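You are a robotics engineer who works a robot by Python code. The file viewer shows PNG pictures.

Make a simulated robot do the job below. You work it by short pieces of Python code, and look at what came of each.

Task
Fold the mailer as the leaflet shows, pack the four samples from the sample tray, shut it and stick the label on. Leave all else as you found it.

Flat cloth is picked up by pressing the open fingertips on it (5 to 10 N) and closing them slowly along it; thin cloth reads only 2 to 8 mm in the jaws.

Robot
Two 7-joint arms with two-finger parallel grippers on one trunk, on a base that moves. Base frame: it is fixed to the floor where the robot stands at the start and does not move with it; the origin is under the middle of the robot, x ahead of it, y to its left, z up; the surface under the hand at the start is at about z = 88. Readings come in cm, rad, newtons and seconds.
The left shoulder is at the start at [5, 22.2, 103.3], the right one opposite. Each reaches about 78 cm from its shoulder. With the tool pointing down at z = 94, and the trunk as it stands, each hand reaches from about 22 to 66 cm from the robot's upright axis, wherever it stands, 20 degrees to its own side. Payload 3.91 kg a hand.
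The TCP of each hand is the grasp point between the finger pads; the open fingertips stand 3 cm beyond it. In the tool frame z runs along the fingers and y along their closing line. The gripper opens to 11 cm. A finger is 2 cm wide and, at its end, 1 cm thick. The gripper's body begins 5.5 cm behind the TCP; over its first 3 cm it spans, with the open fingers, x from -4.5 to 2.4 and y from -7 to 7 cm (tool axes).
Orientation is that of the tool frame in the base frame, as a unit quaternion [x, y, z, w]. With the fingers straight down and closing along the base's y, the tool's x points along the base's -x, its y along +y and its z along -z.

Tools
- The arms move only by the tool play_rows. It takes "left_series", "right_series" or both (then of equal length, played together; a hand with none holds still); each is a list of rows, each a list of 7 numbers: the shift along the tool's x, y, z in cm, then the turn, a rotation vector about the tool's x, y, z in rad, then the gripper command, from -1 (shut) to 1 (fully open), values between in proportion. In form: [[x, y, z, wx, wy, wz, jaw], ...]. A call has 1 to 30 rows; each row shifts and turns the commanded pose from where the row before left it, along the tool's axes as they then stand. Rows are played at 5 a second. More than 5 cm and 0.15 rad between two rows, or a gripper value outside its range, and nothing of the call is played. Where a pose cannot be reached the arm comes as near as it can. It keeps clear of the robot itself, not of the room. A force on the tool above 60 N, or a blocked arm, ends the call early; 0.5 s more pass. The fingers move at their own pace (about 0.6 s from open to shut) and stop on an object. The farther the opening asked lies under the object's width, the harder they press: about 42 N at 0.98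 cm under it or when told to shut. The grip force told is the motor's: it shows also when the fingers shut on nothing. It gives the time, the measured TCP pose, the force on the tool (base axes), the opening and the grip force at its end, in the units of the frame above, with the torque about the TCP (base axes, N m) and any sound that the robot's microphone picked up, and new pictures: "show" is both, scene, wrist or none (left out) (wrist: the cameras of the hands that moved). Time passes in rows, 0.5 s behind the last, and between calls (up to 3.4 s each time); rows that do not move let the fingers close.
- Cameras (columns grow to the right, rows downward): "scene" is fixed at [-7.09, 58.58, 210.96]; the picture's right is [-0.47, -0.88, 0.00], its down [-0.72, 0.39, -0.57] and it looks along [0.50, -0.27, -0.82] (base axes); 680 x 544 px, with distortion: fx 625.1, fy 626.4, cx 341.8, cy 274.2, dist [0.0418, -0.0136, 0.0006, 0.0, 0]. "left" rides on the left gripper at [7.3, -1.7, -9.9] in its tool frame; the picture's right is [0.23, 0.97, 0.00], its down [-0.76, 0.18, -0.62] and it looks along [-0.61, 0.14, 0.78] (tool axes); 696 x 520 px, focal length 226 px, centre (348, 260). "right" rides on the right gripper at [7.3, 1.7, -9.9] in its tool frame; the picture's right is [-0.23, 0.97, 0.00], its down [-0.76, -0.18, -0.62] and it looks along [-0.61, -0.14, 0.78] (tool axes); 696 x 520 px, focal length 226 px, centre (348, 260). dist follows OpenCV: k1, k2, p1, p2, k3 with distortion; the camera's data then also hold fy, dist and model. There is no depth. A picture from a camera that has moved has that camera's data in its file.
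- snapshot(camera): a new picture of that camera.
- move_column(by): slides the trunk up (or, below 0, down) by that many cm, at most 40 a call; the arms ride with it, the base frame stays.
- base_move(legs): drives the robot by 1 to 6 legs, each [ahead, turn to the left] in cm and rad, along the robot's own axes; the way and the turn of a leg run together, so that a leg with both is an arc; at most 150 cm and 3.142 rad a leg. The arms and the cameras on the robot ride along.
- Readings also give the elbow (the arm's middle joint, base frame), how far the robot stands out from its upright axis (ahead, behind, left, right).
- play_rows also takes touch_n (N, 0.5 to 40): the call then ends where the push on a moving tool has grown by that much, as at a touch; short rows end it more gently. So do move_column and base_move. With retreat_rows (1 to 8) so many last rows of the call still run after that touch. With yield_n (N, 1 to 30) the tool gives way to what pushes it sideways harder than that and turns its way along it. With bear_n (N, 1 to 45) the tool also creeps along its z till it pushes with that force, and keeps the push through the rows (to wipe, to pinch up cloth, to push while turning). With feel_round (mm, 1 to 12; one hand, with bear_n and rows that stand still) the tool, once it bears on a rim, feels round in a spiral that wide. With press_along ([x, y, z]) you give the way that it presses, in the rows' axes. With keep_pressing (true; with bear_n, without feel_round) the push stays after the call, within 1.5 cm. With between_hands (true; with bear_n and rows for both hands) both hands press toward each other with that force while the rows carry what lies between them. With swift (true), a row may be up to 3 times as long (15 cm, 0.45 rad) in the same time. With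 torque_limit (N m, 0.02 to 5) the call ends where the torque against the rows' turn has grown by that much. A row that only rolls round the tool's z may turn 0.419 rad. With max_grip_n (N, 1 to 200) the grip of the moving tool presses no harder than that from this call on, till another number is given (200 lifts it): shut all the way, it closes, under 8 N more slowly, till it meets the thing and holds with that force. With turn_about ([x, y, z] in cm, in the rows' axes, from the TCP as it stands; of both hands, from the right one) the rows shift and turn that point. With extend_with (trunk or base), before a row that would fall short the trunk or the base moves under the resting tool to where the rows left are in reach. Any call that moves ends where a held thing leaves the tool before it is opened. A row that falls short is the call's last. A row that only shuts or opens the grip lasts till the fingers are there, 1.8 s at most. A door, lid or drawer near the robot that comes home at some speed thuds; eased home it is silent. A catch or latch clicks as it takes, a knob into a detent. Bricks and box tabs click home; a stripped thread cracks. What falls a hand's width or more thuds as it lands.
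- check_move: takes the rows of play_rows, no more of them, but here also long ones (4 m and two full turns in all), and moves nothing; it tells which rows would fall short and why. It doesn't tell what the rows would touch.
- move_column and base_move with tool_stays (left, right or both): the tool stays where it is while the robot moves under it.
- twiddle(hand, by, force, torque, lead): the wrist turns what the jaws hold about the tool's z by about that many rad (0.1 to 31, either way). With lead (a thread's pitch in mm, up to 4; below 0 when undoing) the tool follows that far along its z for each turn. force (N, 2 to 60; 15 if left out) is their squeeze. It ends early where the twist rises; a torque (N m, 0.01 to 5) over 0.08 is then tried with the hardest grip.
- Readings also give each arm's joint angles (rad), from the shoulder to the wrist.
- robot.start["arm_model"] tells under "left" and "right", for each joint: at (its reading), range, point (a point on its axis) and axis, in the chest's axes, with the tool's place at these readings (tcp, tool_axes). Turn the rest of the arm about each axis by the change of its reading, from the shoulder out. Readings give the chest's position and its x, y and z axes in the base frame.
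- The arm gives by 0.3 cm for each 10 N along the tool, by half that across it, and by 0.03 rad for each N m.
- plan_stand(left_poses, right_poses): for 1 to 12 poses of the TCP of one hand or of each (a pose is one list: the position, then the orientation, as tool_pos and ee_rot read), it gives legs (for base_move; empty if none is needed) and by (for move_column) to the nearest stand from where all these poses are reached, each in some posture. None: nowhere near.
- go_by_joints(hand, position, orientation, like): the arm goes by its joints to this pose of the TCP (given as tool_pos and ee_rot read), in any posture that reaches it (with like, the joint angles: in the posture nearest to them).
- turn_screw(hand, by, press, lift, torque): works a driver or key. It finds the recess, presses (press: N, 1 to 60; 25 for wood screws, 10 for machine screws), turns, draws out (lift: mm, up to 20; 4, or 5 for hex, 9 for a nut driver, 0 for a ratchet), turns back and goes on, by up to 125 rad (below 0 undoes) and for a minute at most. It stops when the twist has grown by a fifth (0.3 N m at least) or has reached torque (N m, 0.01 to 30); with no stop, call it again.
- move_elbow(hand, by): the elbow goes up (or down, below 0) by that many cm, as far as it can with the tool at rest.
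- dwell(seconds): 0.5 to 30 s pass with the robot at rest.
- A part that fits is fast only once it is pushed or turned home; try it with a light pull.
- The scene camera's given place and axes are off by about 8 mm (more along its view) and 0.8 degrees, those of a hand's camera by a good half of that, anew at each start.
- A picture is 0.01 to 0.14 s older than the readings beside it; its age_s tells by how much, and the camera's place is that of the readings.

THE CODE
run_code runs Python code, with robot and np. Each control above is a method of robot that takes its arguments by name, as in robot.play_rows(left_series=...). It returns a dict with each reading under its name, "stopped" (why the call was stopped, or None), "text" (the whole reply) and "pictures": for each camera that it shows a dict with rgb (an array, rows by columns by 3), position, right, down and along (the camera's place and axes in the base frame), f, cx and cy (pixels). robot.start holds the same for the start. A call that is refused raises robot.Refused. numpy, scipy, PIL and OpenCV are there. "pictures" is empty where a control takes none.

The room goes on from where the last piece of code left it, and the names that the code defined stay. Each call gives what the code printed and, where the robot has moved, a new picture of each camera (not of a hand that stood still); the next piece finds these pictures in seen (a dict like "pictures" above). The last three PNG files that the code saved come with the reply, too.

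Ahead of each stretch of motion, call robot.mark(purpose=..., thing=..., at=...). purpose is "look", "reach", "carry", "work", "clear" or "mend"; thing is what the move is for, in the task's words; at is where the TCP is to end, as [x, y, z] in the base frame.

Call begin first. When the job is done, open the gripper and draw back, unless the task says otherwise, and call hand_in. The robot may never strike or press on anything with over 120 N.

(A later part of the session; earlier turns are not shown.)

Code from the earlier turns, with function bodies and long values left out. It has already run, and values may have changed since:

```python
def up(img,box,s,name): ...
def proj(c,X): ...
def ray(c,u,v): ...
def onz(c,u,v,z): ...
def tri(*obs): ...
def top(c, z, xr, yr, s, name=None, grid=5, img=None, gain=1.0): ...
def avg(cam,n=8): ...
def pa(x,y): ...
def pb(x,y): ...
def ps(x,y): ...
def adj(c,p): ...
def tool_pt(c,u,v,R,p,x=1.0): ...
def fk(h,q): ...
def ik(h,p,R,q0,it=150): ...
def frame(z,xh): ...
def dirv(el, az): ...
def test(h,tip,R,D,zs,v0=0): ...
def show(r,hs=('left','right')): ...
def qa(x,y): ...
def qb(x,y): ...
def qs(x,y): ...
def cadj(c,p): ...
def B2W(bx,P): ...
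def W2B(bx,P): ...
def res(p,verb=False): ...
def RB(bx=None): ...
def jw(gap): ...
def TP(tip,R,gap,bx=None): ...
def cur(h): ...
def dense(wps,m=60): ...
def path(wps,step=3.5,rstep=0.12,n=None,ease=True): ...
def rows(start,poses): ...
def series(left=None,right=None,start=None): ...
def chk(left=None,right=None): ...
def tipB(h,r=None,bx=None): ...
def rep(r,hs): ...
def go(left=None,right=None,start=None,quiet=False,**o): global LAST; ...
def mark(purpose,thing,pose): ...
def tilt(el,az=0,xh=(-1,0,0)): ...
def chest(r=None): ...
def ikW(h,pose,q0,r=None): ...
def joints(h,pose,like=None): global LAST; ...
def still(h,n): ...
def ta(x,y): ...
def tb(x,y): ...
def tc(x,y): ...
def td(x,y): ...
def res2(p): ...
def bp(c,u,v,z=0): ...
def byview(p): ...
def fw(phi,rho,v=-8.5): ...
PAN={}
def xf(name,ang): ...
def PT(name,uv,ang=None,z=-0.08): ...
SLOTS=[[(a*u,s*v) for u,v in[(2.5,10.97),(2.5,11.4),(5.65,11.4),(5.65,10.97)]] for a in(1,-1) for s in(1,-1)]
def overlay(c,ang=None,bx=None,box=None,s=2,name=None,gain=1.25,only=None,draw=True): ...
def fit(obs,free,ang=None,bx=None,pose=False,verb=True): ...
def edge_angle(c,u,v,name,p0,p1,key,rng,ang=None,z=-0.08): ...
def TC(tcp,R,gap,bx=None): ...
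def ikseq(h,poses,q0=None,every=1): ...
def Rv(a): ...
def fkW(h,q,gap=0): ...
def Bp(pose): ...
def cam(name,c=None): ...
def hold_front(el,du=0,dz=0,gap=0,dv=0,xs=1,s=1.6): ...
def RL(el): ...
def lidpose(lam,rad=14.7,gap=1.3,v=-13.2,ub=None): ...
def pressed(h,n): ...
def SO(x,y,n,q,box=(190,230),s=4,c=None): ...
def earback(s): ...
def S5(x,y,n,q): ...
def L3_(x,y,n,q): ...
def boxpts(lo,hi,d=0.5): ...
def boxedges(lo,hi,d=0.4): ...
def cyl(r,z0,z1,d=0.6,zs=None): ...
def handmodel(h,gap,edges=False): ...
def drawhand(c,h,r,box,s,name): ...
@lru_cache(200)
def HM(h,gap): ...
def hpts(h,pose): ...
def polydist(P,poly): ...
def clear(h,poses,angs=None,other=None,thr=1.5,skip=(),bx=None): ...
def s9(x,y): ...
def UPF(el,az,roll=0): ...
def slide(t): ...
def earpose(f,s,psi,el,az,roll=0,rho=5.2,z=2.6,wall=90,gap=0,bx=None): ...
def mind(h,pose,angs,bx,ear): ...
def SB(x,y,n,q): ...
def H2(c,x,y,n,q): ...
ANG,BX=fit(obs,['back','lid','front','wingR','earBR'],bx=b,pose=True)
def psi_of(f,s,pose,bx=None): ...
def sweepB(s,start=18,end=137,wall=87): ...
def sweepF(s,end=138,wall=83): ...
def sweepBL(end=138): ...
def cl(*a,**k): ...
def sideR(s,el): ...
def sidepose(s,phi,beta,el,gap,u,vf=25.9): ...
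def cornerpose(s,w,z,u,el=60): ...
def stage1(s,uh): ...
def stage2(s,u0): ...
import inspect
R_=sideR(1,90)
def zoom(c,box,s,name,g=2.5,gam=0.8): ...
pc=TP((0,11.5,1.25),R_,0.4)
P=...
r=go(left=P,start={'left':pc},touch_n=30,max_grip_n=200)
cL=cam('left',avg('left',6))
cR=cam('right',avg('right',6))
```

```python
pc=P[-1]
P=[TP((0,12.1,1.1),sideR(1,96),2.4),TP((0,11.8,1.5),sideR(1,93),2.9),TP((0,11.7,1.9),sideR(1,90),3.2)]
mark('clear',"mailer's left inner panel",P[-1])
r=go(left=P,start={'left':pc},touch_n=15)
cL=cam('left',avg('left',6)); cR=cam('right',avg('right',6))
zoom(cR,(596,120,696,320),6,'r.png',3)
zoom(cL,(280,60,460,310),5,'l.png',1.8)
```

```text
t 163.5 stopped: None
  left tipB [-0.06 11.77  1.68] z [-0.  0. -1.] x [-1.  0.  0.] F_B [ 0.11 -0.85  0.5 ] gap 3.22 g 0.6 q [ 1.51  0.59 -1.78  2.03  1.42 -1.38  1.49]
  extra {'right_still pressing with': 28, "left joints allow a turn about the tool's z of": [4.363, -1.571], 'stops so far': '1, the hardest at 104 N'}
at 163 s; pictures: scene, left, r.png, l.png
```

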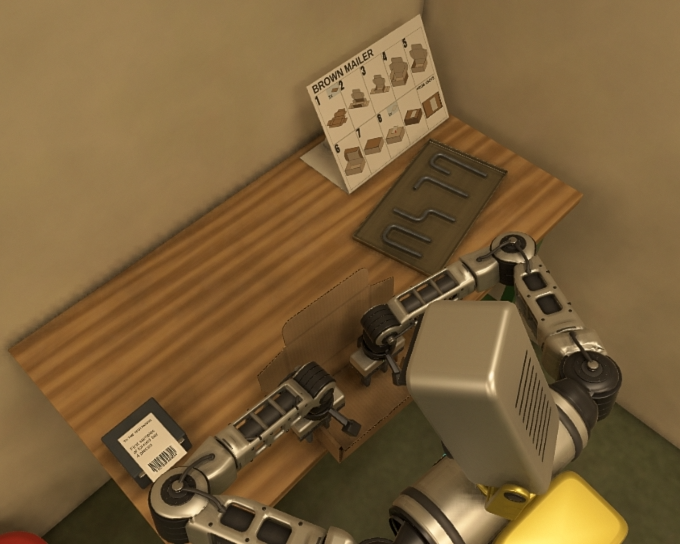

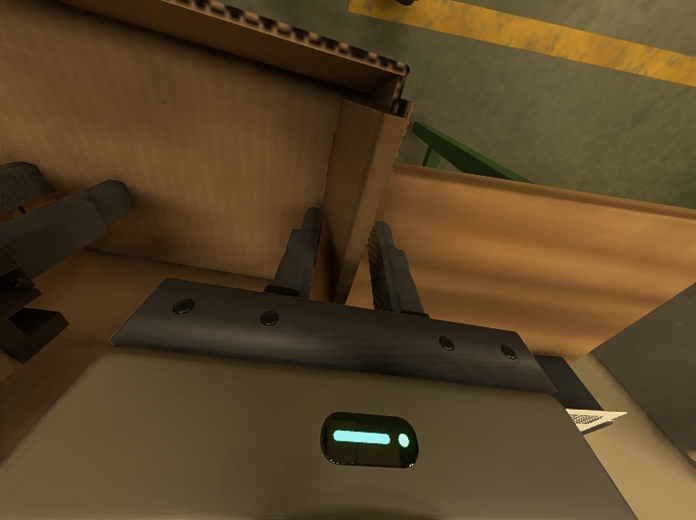

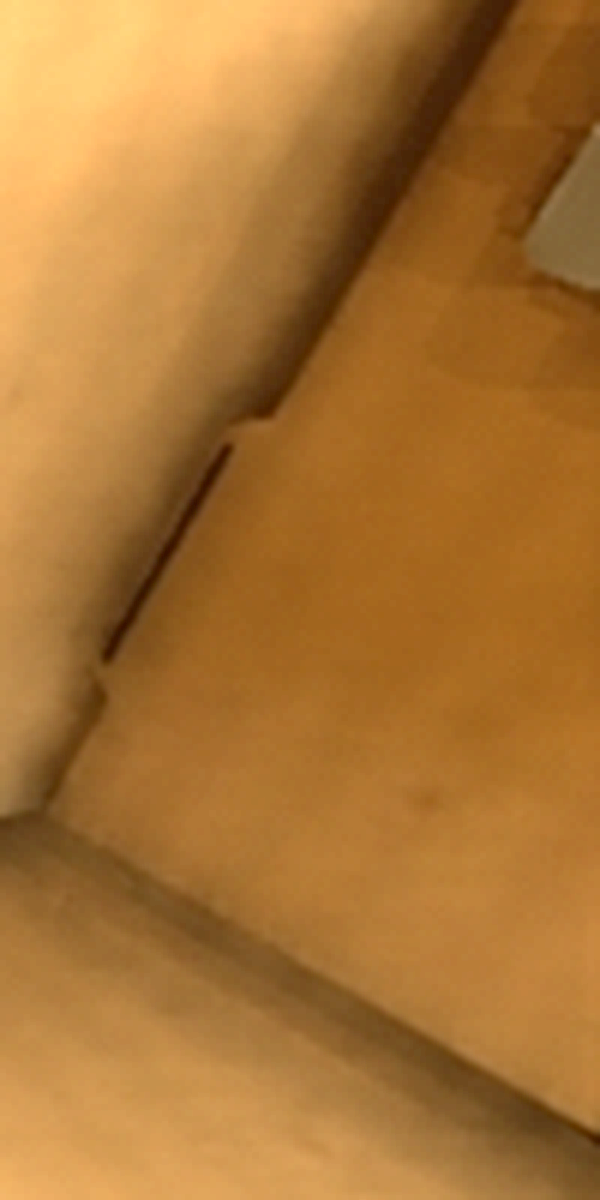

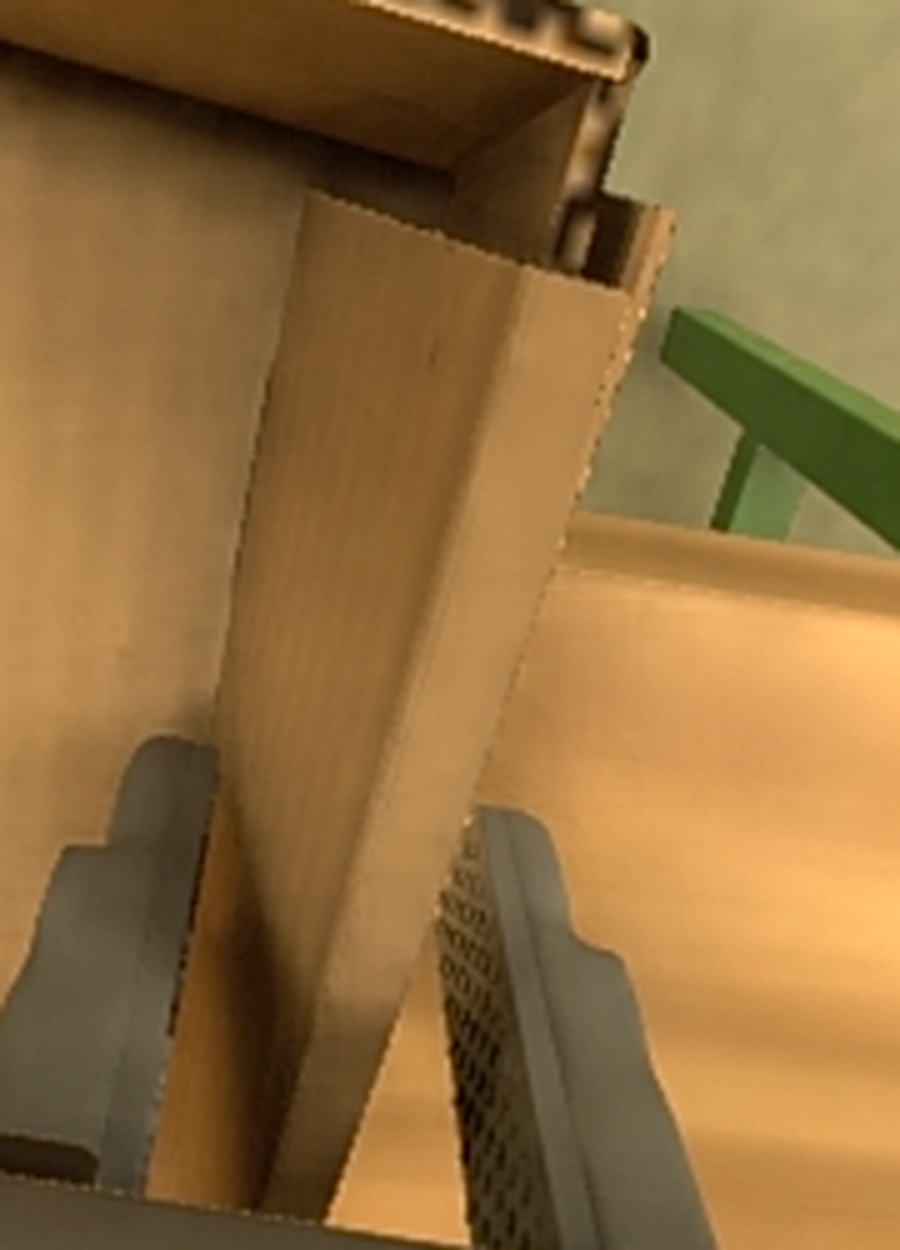

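```python
P=[TP((0.3,12.0,1.9),sideR(1,94),2.8),TP((0.6,12.3,1.9),sideR(1,98),2.3)]+[TP((0.6,v,z),sideR(1,98),2.3) for v,z in((12.55,1.8),(12.7,1.6),(12.85,1.35),(12.95,1.1),(13.05,0.85),(13.05,0.85),(13.05,0.85))]
mark('work',"mailer's left inner panel",P[-1])
r=go(left=P,touch_n=25)
cL=cam('left',avg('left',6)); cR=cam('right',avg('right',6))
zoom(cR,(596,120,696,320),6,'r.png',3)
zoom(cL,(280,60,460,310),5,'l.png',1.8)
```

```text
t 165.4 stopped: None
  left tipB [ 0.67 12.27  1.39] z [ 0.01  0.12 -0.99] x [-1.    0.01 -0.01] F_B [ -0.84 -12.75   7.5 ] gap 2.44 g 6.4 q [ 1.52  0.52 -1.8   1.98  1.42 -1.47  1.51]
  extra {'left_mean force': [2.27, -11.81, 7.88], 'right_mean force': [-1.56, -0.71, 28.15], 'right_still pressing with': 28, "left joints allow a turn about the tool's z of": [4.538, -1.571], 'stops so far': '1, the hardest at 104 N'}
at 165 s; pictures: scene, left, r.png, l.png
```

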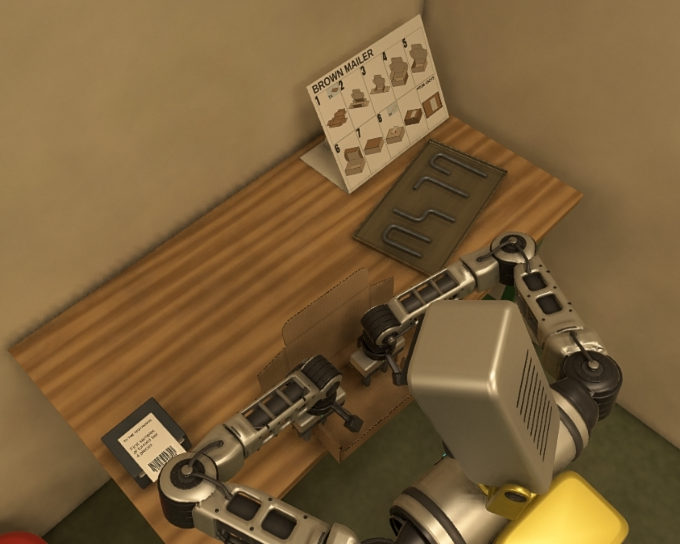

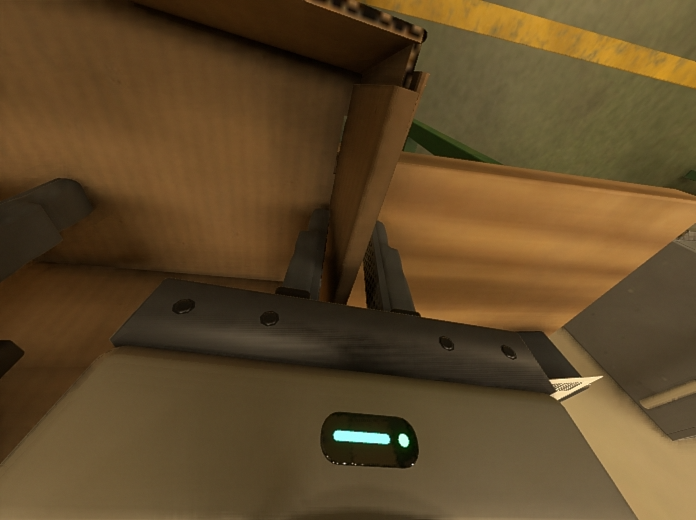

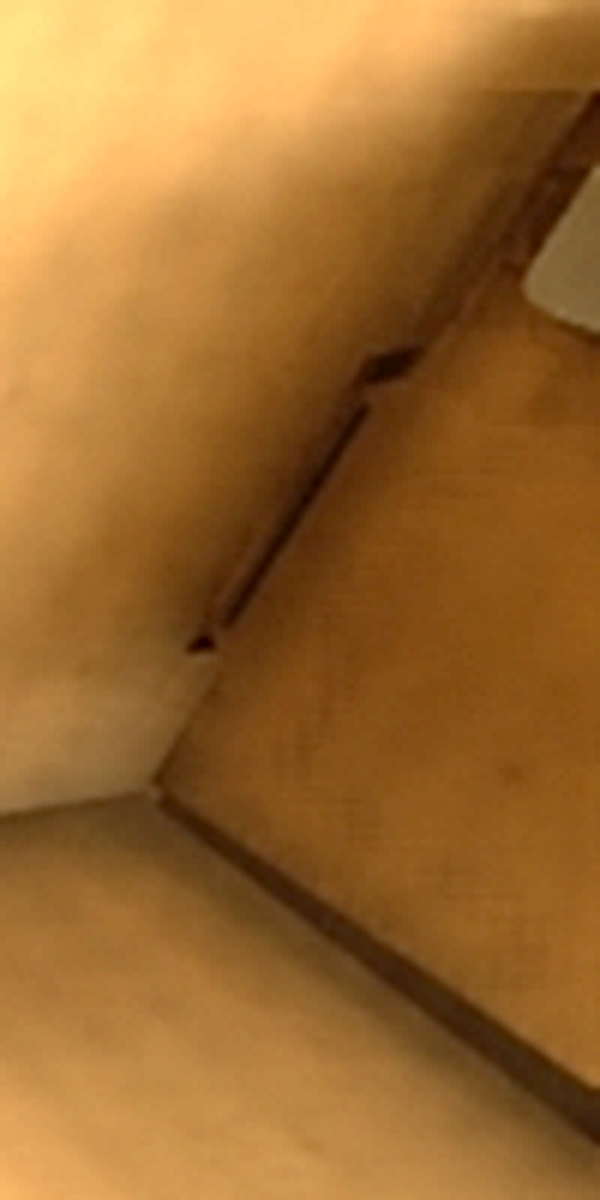

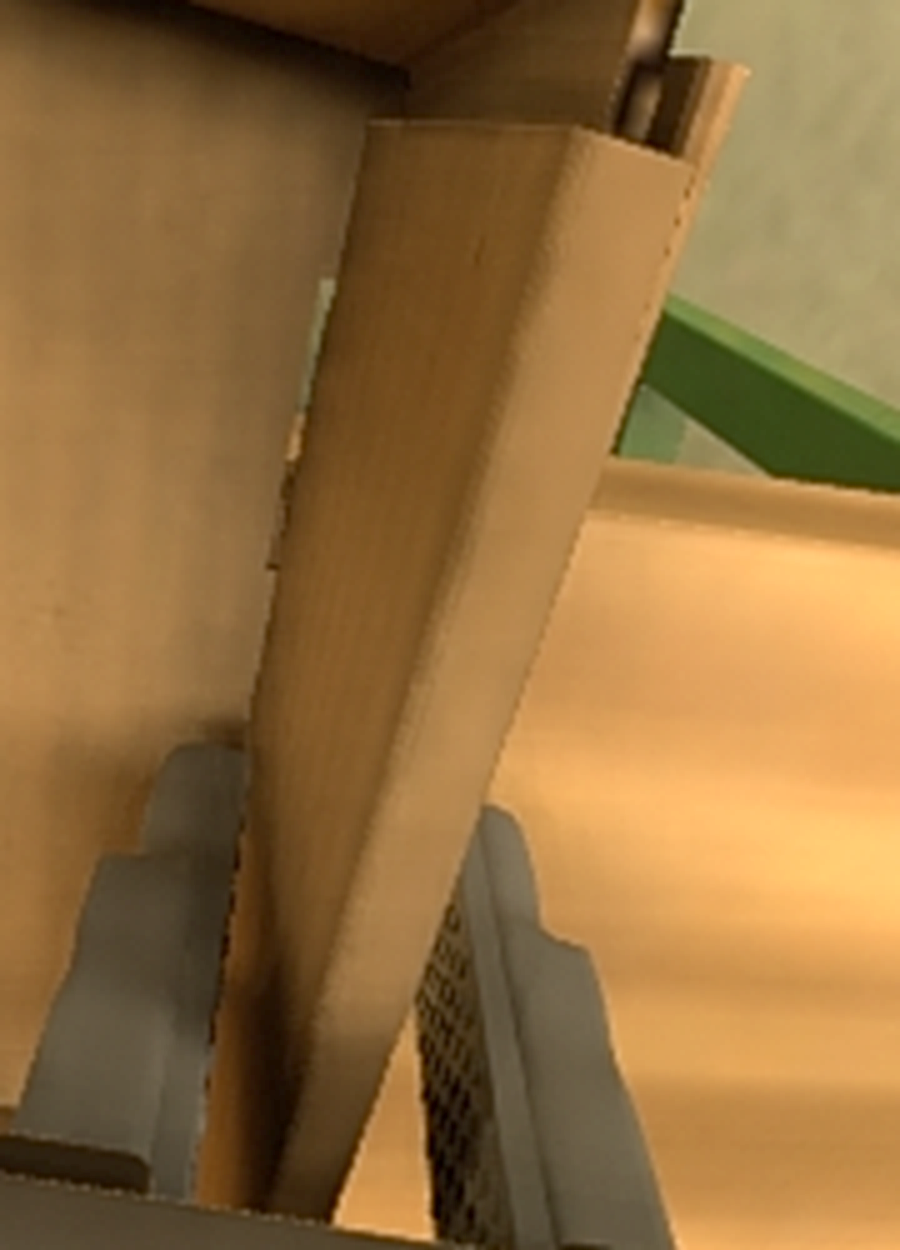

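```python
for n in PAN: print(n,PAN[n][:3],np.round(np.array(PAN[n][3]),2).tolist())
print(SLOTS)
cs=cam('scene',avg('scene',6))
a=dict(ANG,outL=90,stripL=90,innL=90,front=87,back=86)
overlay(cL,a,box=(150,0,480,320),s=4,name='l.png',gain=1.8,only=['outL','stripL','innL','base','front','earFL'])
overlay(cR,a,name='r.png',gain=1.6,only=['outL','stripL','innL','base','earFR','earBR','back'])
zoom(cs,(250,330,420,480),7,'s.png',1.7)
```

```text
base (None, None, None) [[-7.78, -11.85], [-7.78, 11.85], [7.78, 11.85], [7.78, -11.85]]
front ('base', (-7.78, 0), (-1, 0)) [[-7.78, -11.58], [-15.04, -11.58], [-15.04, -1.1], [-14.49, -0.95], [-14.09, -0.55], [-13.94, -0.0], [-14.09, 0.55], [-14.49, 0.95], [-15.04, 1.1], [-15.04, 11.58], [-7.78, 11.58]]
back ('base', (7.78, 0), (1, 0)) [[7.78, -11.58], [15.08, -11.58], [15.08, 11.58], [7.78, 11.58]]
lid ('back', (15.08, 0), (1, 0)) [[15.08, -10.77], [30.0, -10.77], [30.0, 10.77], [15.08, 10.77]]
tuck ('lid', (30.0, 0), (1, 0)) [[30.0, -10.25], [35.2, -10.05], [36.1, -9.7], [36.5, -9.0], [36.5, 9.0], [36.1, 9.7], [35.2, 10.05], [30.0, 10.25]]
earFL ('front', (0, 11.58), (0, 1)) [[-8.06, 11.58], [-8.06, 18.4], [-8.5, 18.8], [-13.27, 18.75], [-14.55, 16.25], [-14.85, 11.58]]
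earBL ('back', (0, 11.58), (0, 1)) [[8.06, 11.58], [8.06, 18.4], [8.5, 18.8], [13.27, 18.75], [14.55, 16.25], [14.85, 11.58]]
outL ('base', (0, 11.85), (0, 1)) [[-7.75, 11.85], [-7.87, 12.4], [-7.87, 19.17], [7.87, 19.17], [7.87, 12.4], [7.75, 11.85]]
stripL ('outL', (0, 19.17), (0, 1)) [[-7.47, 19.17], [-7.44, 19.97], [7.44, 19.97], [7.47, 19.17]]
innL ('stripL', (0, 19.97), (0, 1)) [[-7.44, 19.97], [-7.05, 26.9], [-5.45, 26.9], [-5.3, 27.15], [-2.85, 27.15], [-2.7, 26.9], [2.7, 26.9], [2.85, 27.15], [5.3, 27.15], [5.45, 26.9], [7.05, 26.9], [7.44, 19.97]]
wingL ('lid', (0, 10.77), (0, 1)) [[15.15, 10.77], [15.72, 12.49], [17.04, 14.1], [19.09, 15.71], [21.71, 17.07], [26.8, 17.05], [29.2, 10.77]]
earFR ('front', (0, -11.58), (0, -1)) [[-8.06, -11.58], [-8.06, -18.4], [-8.5, -18.8], [-13.27, -18.75], [-14.55, -16.25], [-14.85, -11.58]]
earBR ('back', (0, -11.58), (0, -1)) [[8.06, -11.58], [8.06, -18.4], [8.5, -18.8], [13.27, -18.75], [14.55, -16.25], [14.85, -11.58]]
outR ('base', (0, -11.85), (0, -1)) [[-7.75, -11.85], [-7.87, -12.4], [-7.87, -19.17], [7.87, -19.17], [7.87, -12.4], [7.75, -11.85]]
stripR ('outR', (0, -19.17), (0, -1)) [[-7.47, -19.17], [-7.44, -19.97], [7.44, -19.97], [7.47, -19.17]]
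innR ('stripR', (0, -19.97), (0, -1)) [[-7.44, -19.97], [-7.05, -26.9], [-5.45, -26.9], [-5.3, -27.15], [-2.85, -27.15], [-2.7, -26.9], [2.7, -26.9], [2.85, -27.15], [5.3, -27.15], [5.45, -26.9], [7.05, -26.9], [7.44, -19.97]]
wingR ('lid', (0, -10.77), (0, -1)) [[15.15, -10.77], [15.72, -12.49], [17.04, -14.1], [19.09, -15.71], [21.71, -17.07], [26.8, -17.05], [29.2, -10.77]]
[[(2.5, 10.97), (2.5, 11.4), (5.65, 11.4), (5.65, 10.97)], [(2.5, -10.97), (2.5, -11.4), (5.65, -11.4), (5.65, -10.97)], [(-2.5, 10.97), (-2.5, 11.4), (-5.65, 11.4), (-5.65, 10.97)], [(-2.5, -10.97), (-2.5, -11.4), (-5.65, -11.4), (-5.65, -10.97)]]
at 165 s; pictures: l.png, r.png, s.png
```

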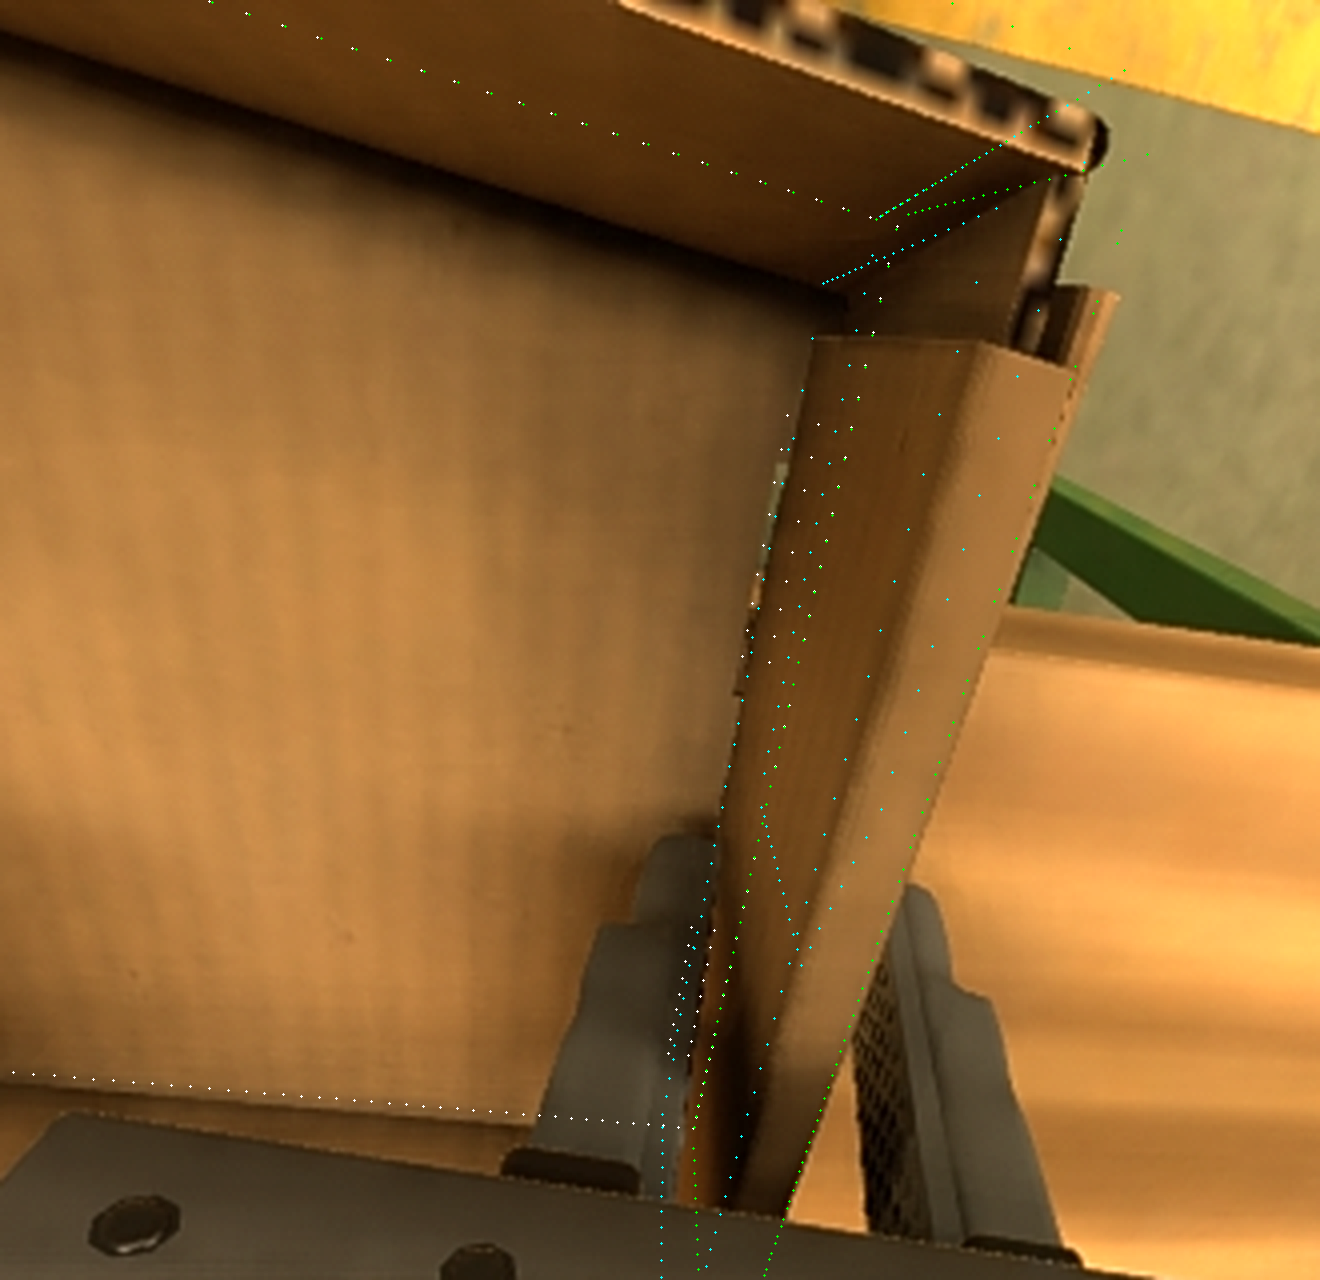

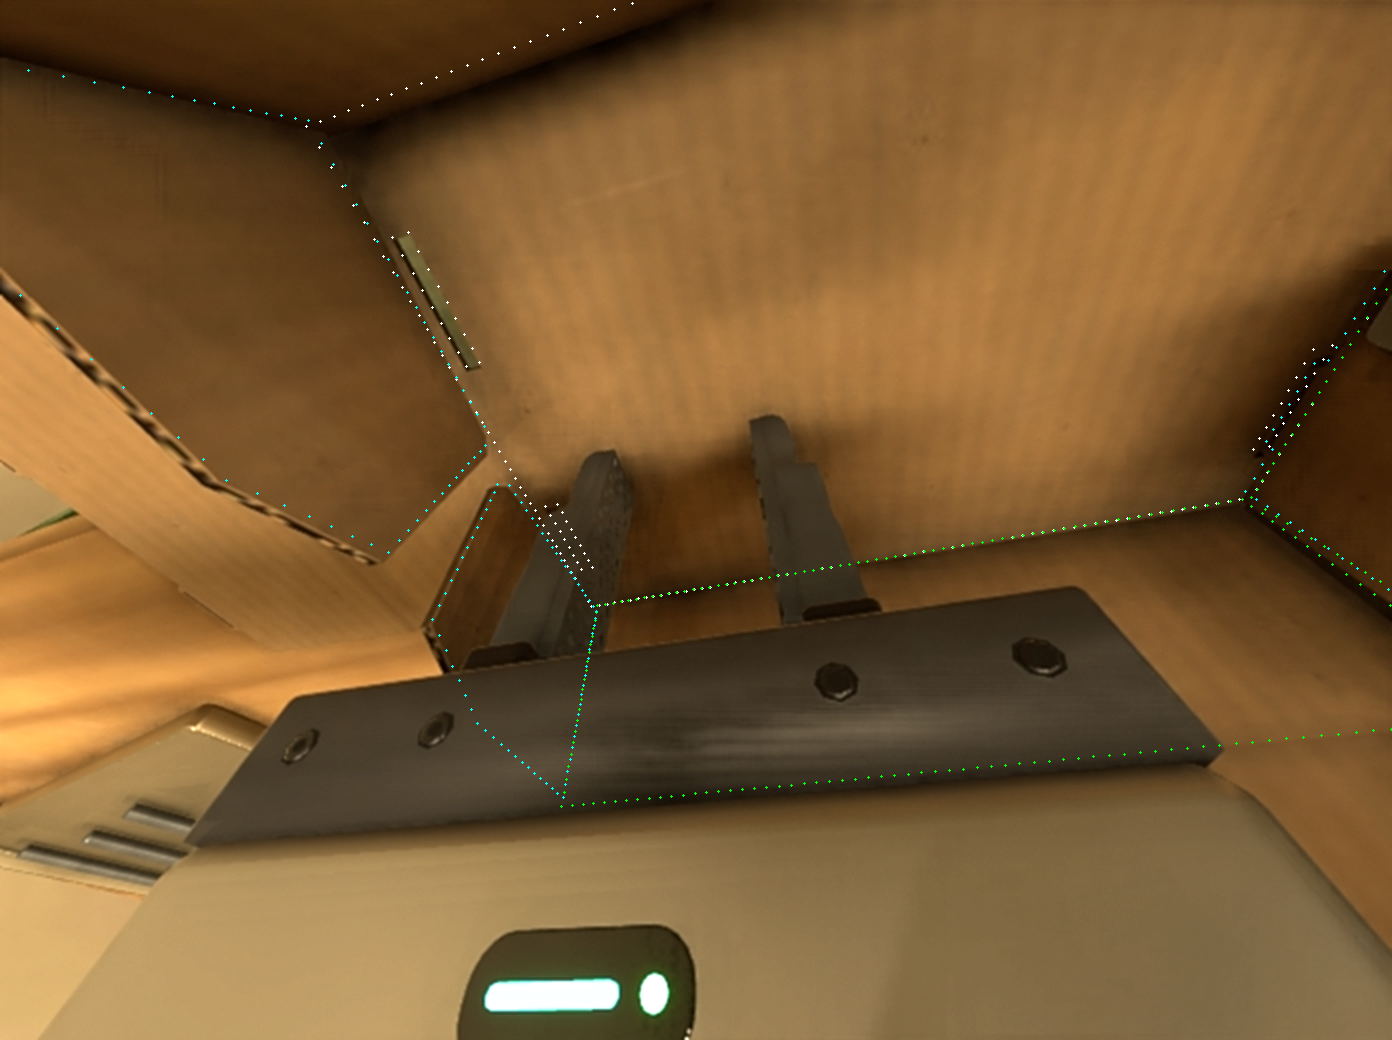

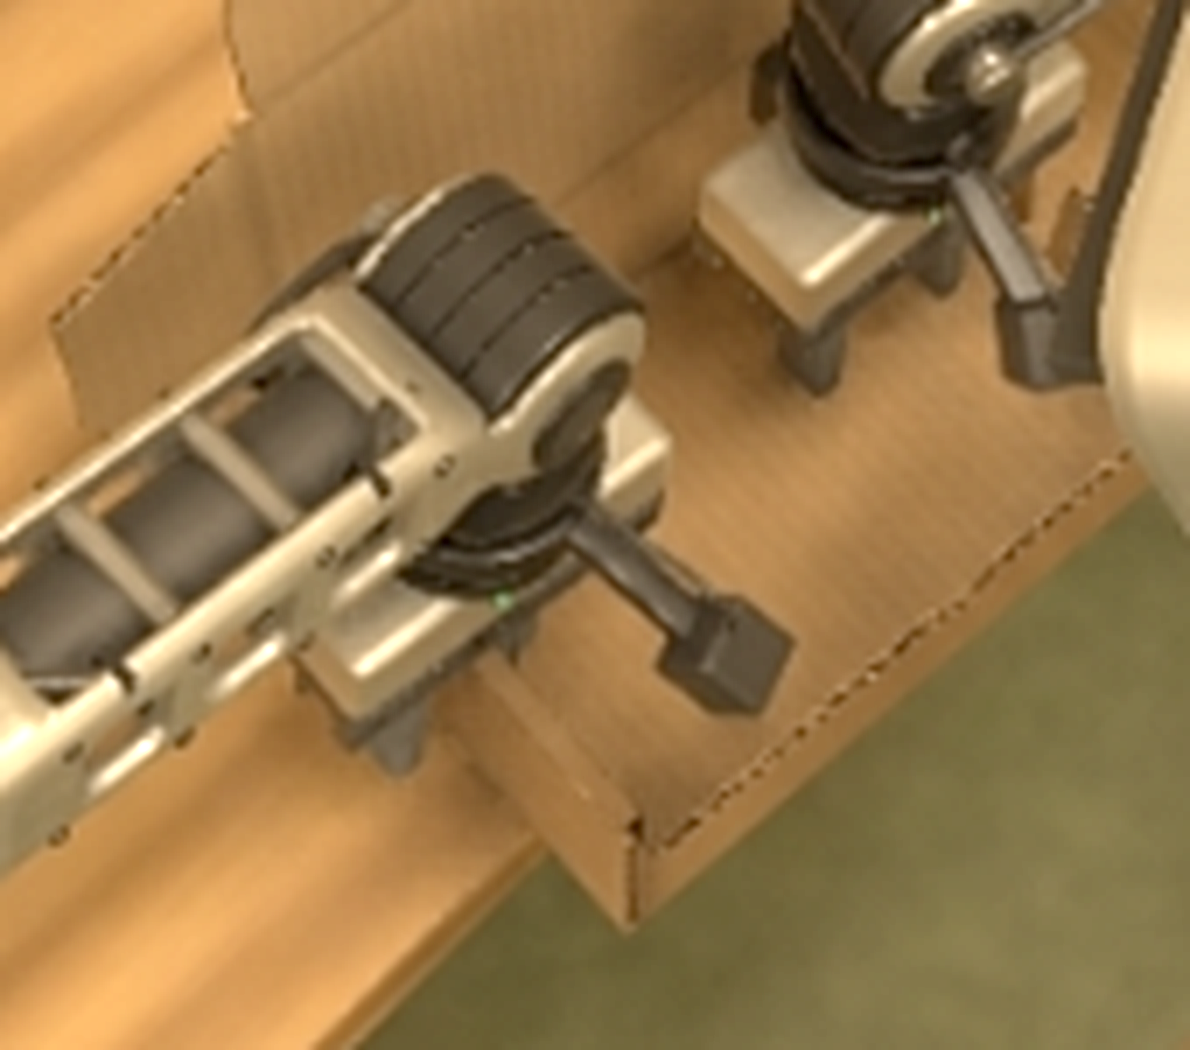

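```python
pc=P[-1]
P=[TP((0.6,v,z),sideR(1,98),2.3) for v,z in((13.3,0.7),(13.55,0.5),(13.75,0.25),(13.9,0.0),(13.9,0.0),(13.9,0.0))]
r=go(left=P,start={'left':pc},touch_n=22)
cL=cam('left',avg('left',6)); cR=cam('right',avg('right',6))
zoom(cR,(596,120,696,320),6,'r.png',3)
zoom(cL,(280,60,460,310),5,'l.png',1.8)
```

```text
t 166.8 stopped: None
  left tipB [ 0.69 12.73  0.89] z [ 0.01  0.1  -0.99] x [-1.    0.01 -0.01] F_B [ -1.8  -20.33  12.6 ] gap 2.54 g 10.2 q [ 1.51  0.54 -1.81  1.98  1.4  -1.44  1.49]
  extra {'left_mean force': [3.89, -20.93, 13.18], 'right_mean force': [-1.62, 3.99, 26.47], 'right_still pressing with': 28, "left joints allow a turn about the tool's z of": [4.363, -1.571], 'stops so far': '1, the hardest at 104 N'}
at 167 s; pictures: scene, left, r.png, l.png
```

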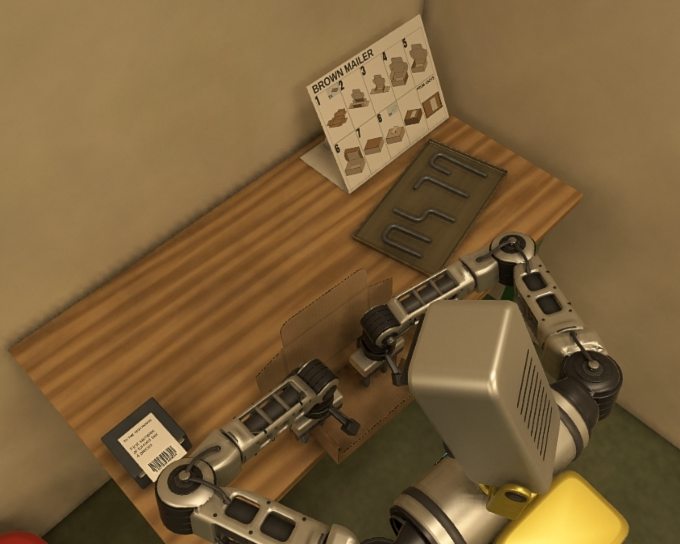

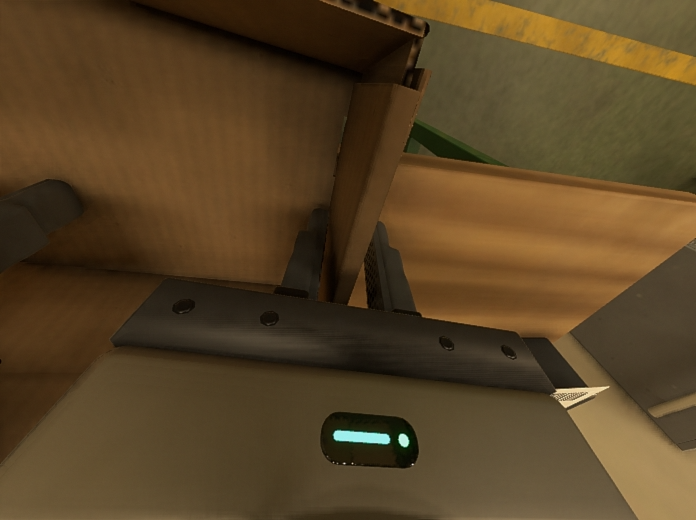

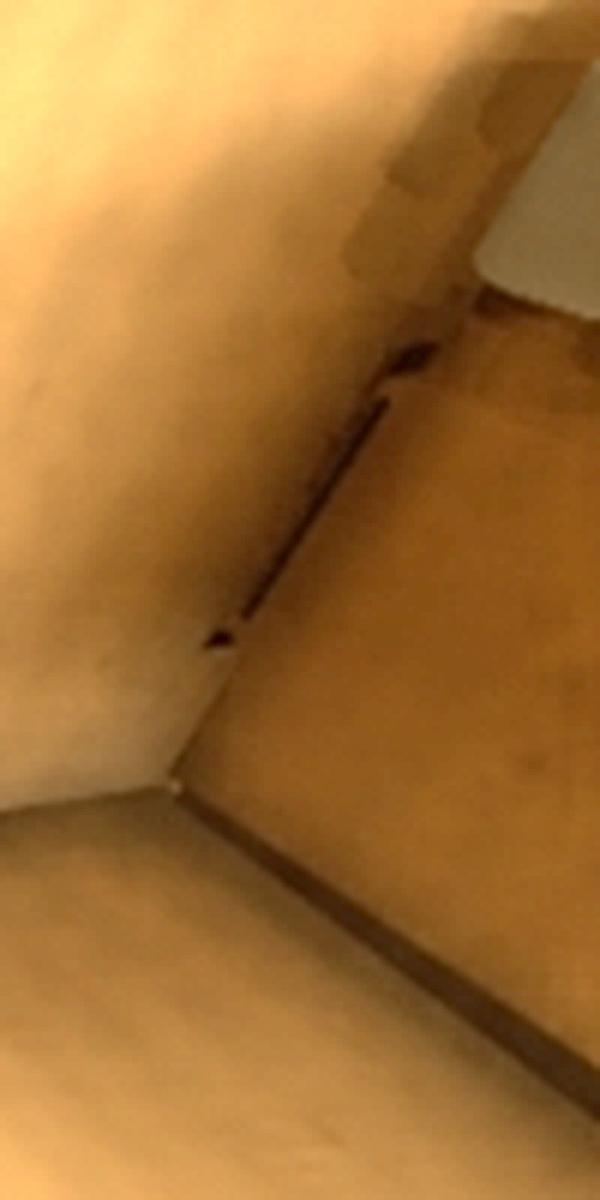

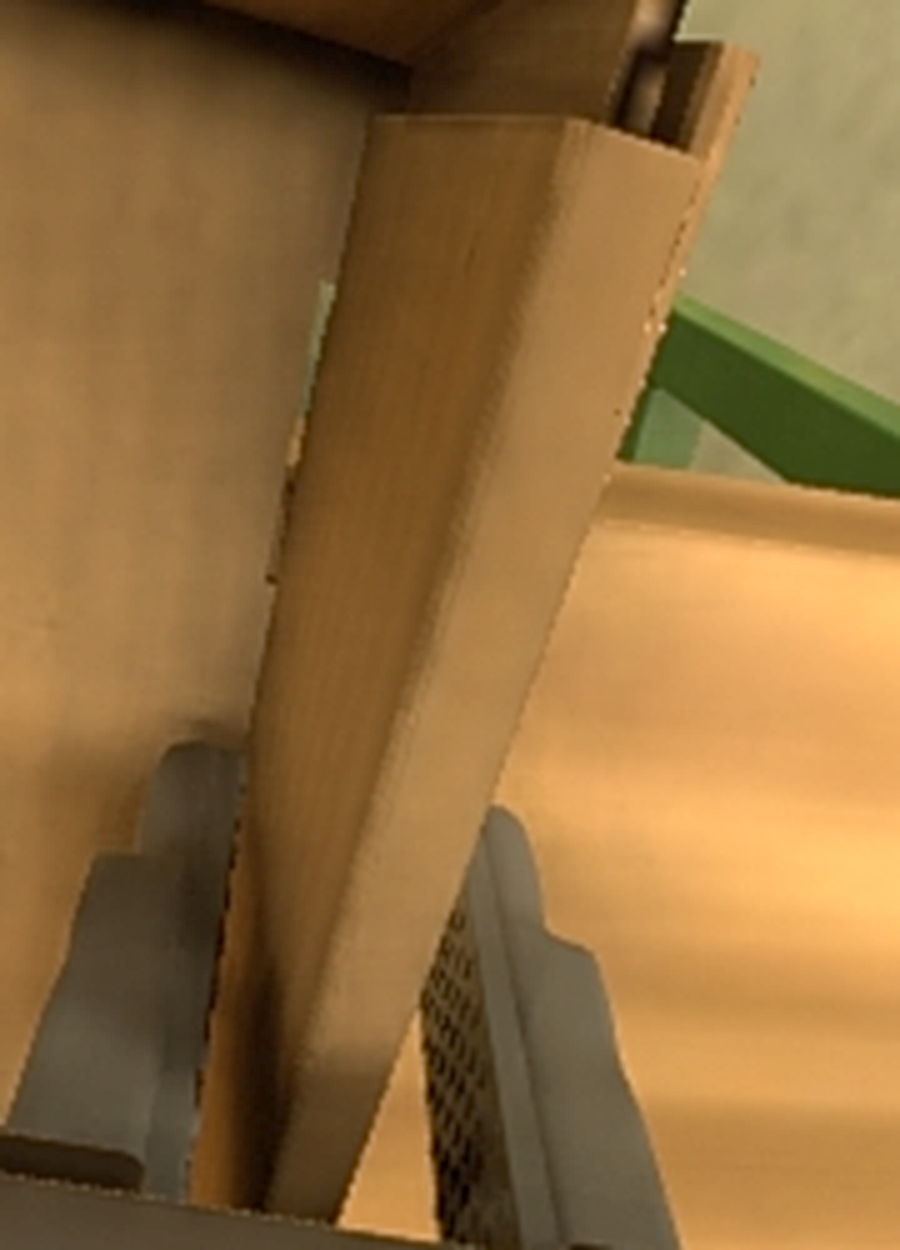

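```python
cL=cam('left',avg('left',10))
zoom(cL,(360,20,450,130),12,'l.png',1.8)
def onB(c,u,v,z): return W2B(BX,onz(c,u,v,BX[2]+z))
print(W2B(BX,np.array(cL['position'])))
for n,(u,v) in dict(innTop=(393,83.6),stripOut=(420,91.6),outerO=(431.4,70.4),outerI=(424.4,68.4),earI=(402.4,82),earO=(411,86)).items(): print(n,onB(cL,u,v,7.25))
for n,(u,v) in dict(innBot=(354.6,83.2),slotF=(344.4,116.6),slotB=(333.4,176),corner=(362,73.6)).items(): print(n,onB(cL,u,v,0.25 if n=='innBot' else 0))
# the flat right flap's tabs
zoom(cR,(0,200,260,380),5,'r.png',1.5)
```

```text
[-6.87  9.82 13.85]
innTop [-7.   11.52  7.25]
stripOut [-7.   12.22  7.25]
outerO [-7.42 12.32  7.25]
outerI [-7.42 12.14  7.25]
earI [-7.08 11.73  7.25]
earO [-7.05 11.96  7.25]
innBot [-6.74 11.49  0.25]
slotF [-5.28 11.33  0.  ]
slotB [-2.12 11.33  0.  ]
corner [-7.16 11.78  0.  ]
at 167 s; pictures: l.png, r.png
```

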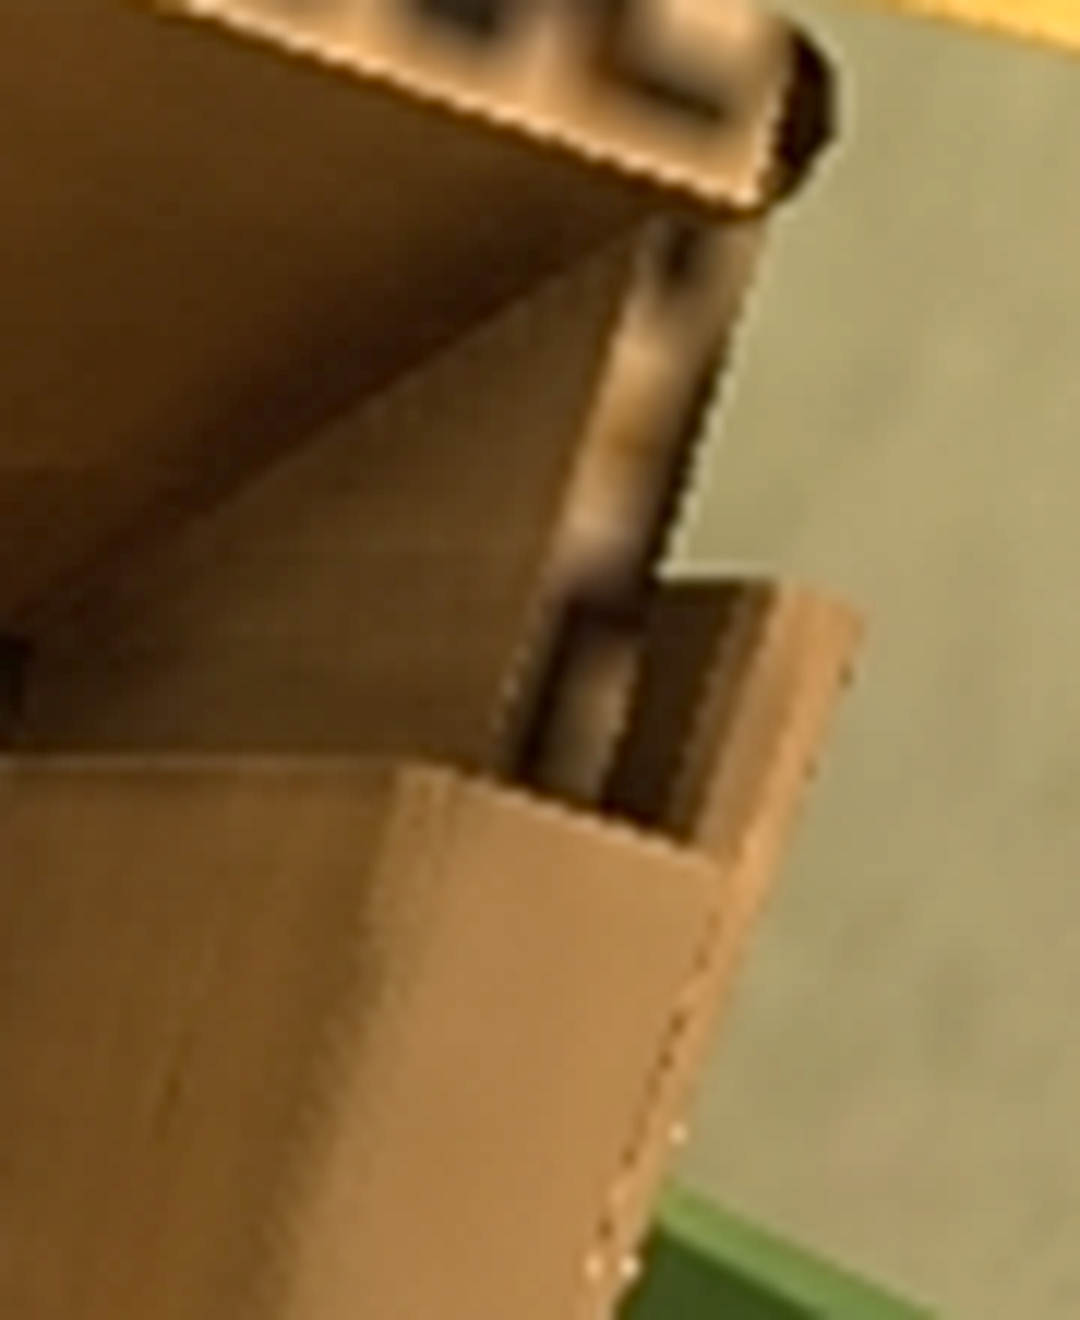

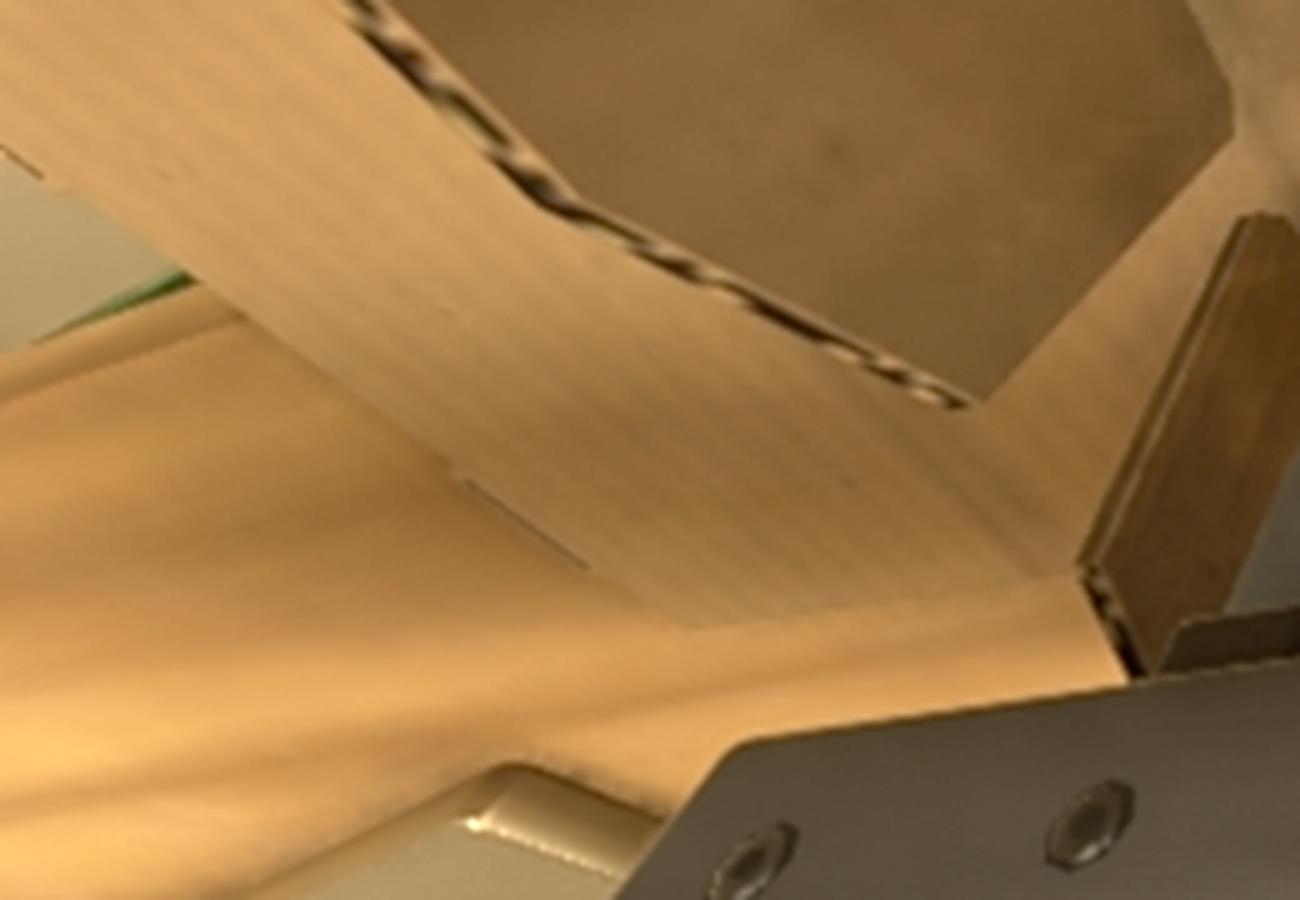

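```python
cR=cam('right',avg('right',12))
zoom(cR,(612,160,696,270),12,'r.png',3.2)
print(W2B(BX,np.array(cR['position'])))
for n,(u,v) in dict(back=(168,775),root=(240,655),slotB=(205,647),slotF=(390,368),slotFo=(436,345),stripeB=(246,617),stripeF=(386,400)).items(): print(n,onB(cR,596+u/6-0.5,120+v/6-0.5,0))
```

```text
[-5.35 -4.06 12.27]
back [ 7.73 11.67  0.  ]
root [ 6.12 11.62  0.  ]
slotB [ 5.92 11.22  0.  ]
slotF [ 2.96 11.33  0.  ]
slotFo [ 2.81 11.6   0.  ]
stripeB [ 5.62 11.44  0.  ]
stripeF [ 3.3  11.47  0.  ]
at 167 s; pictures: r.png
```

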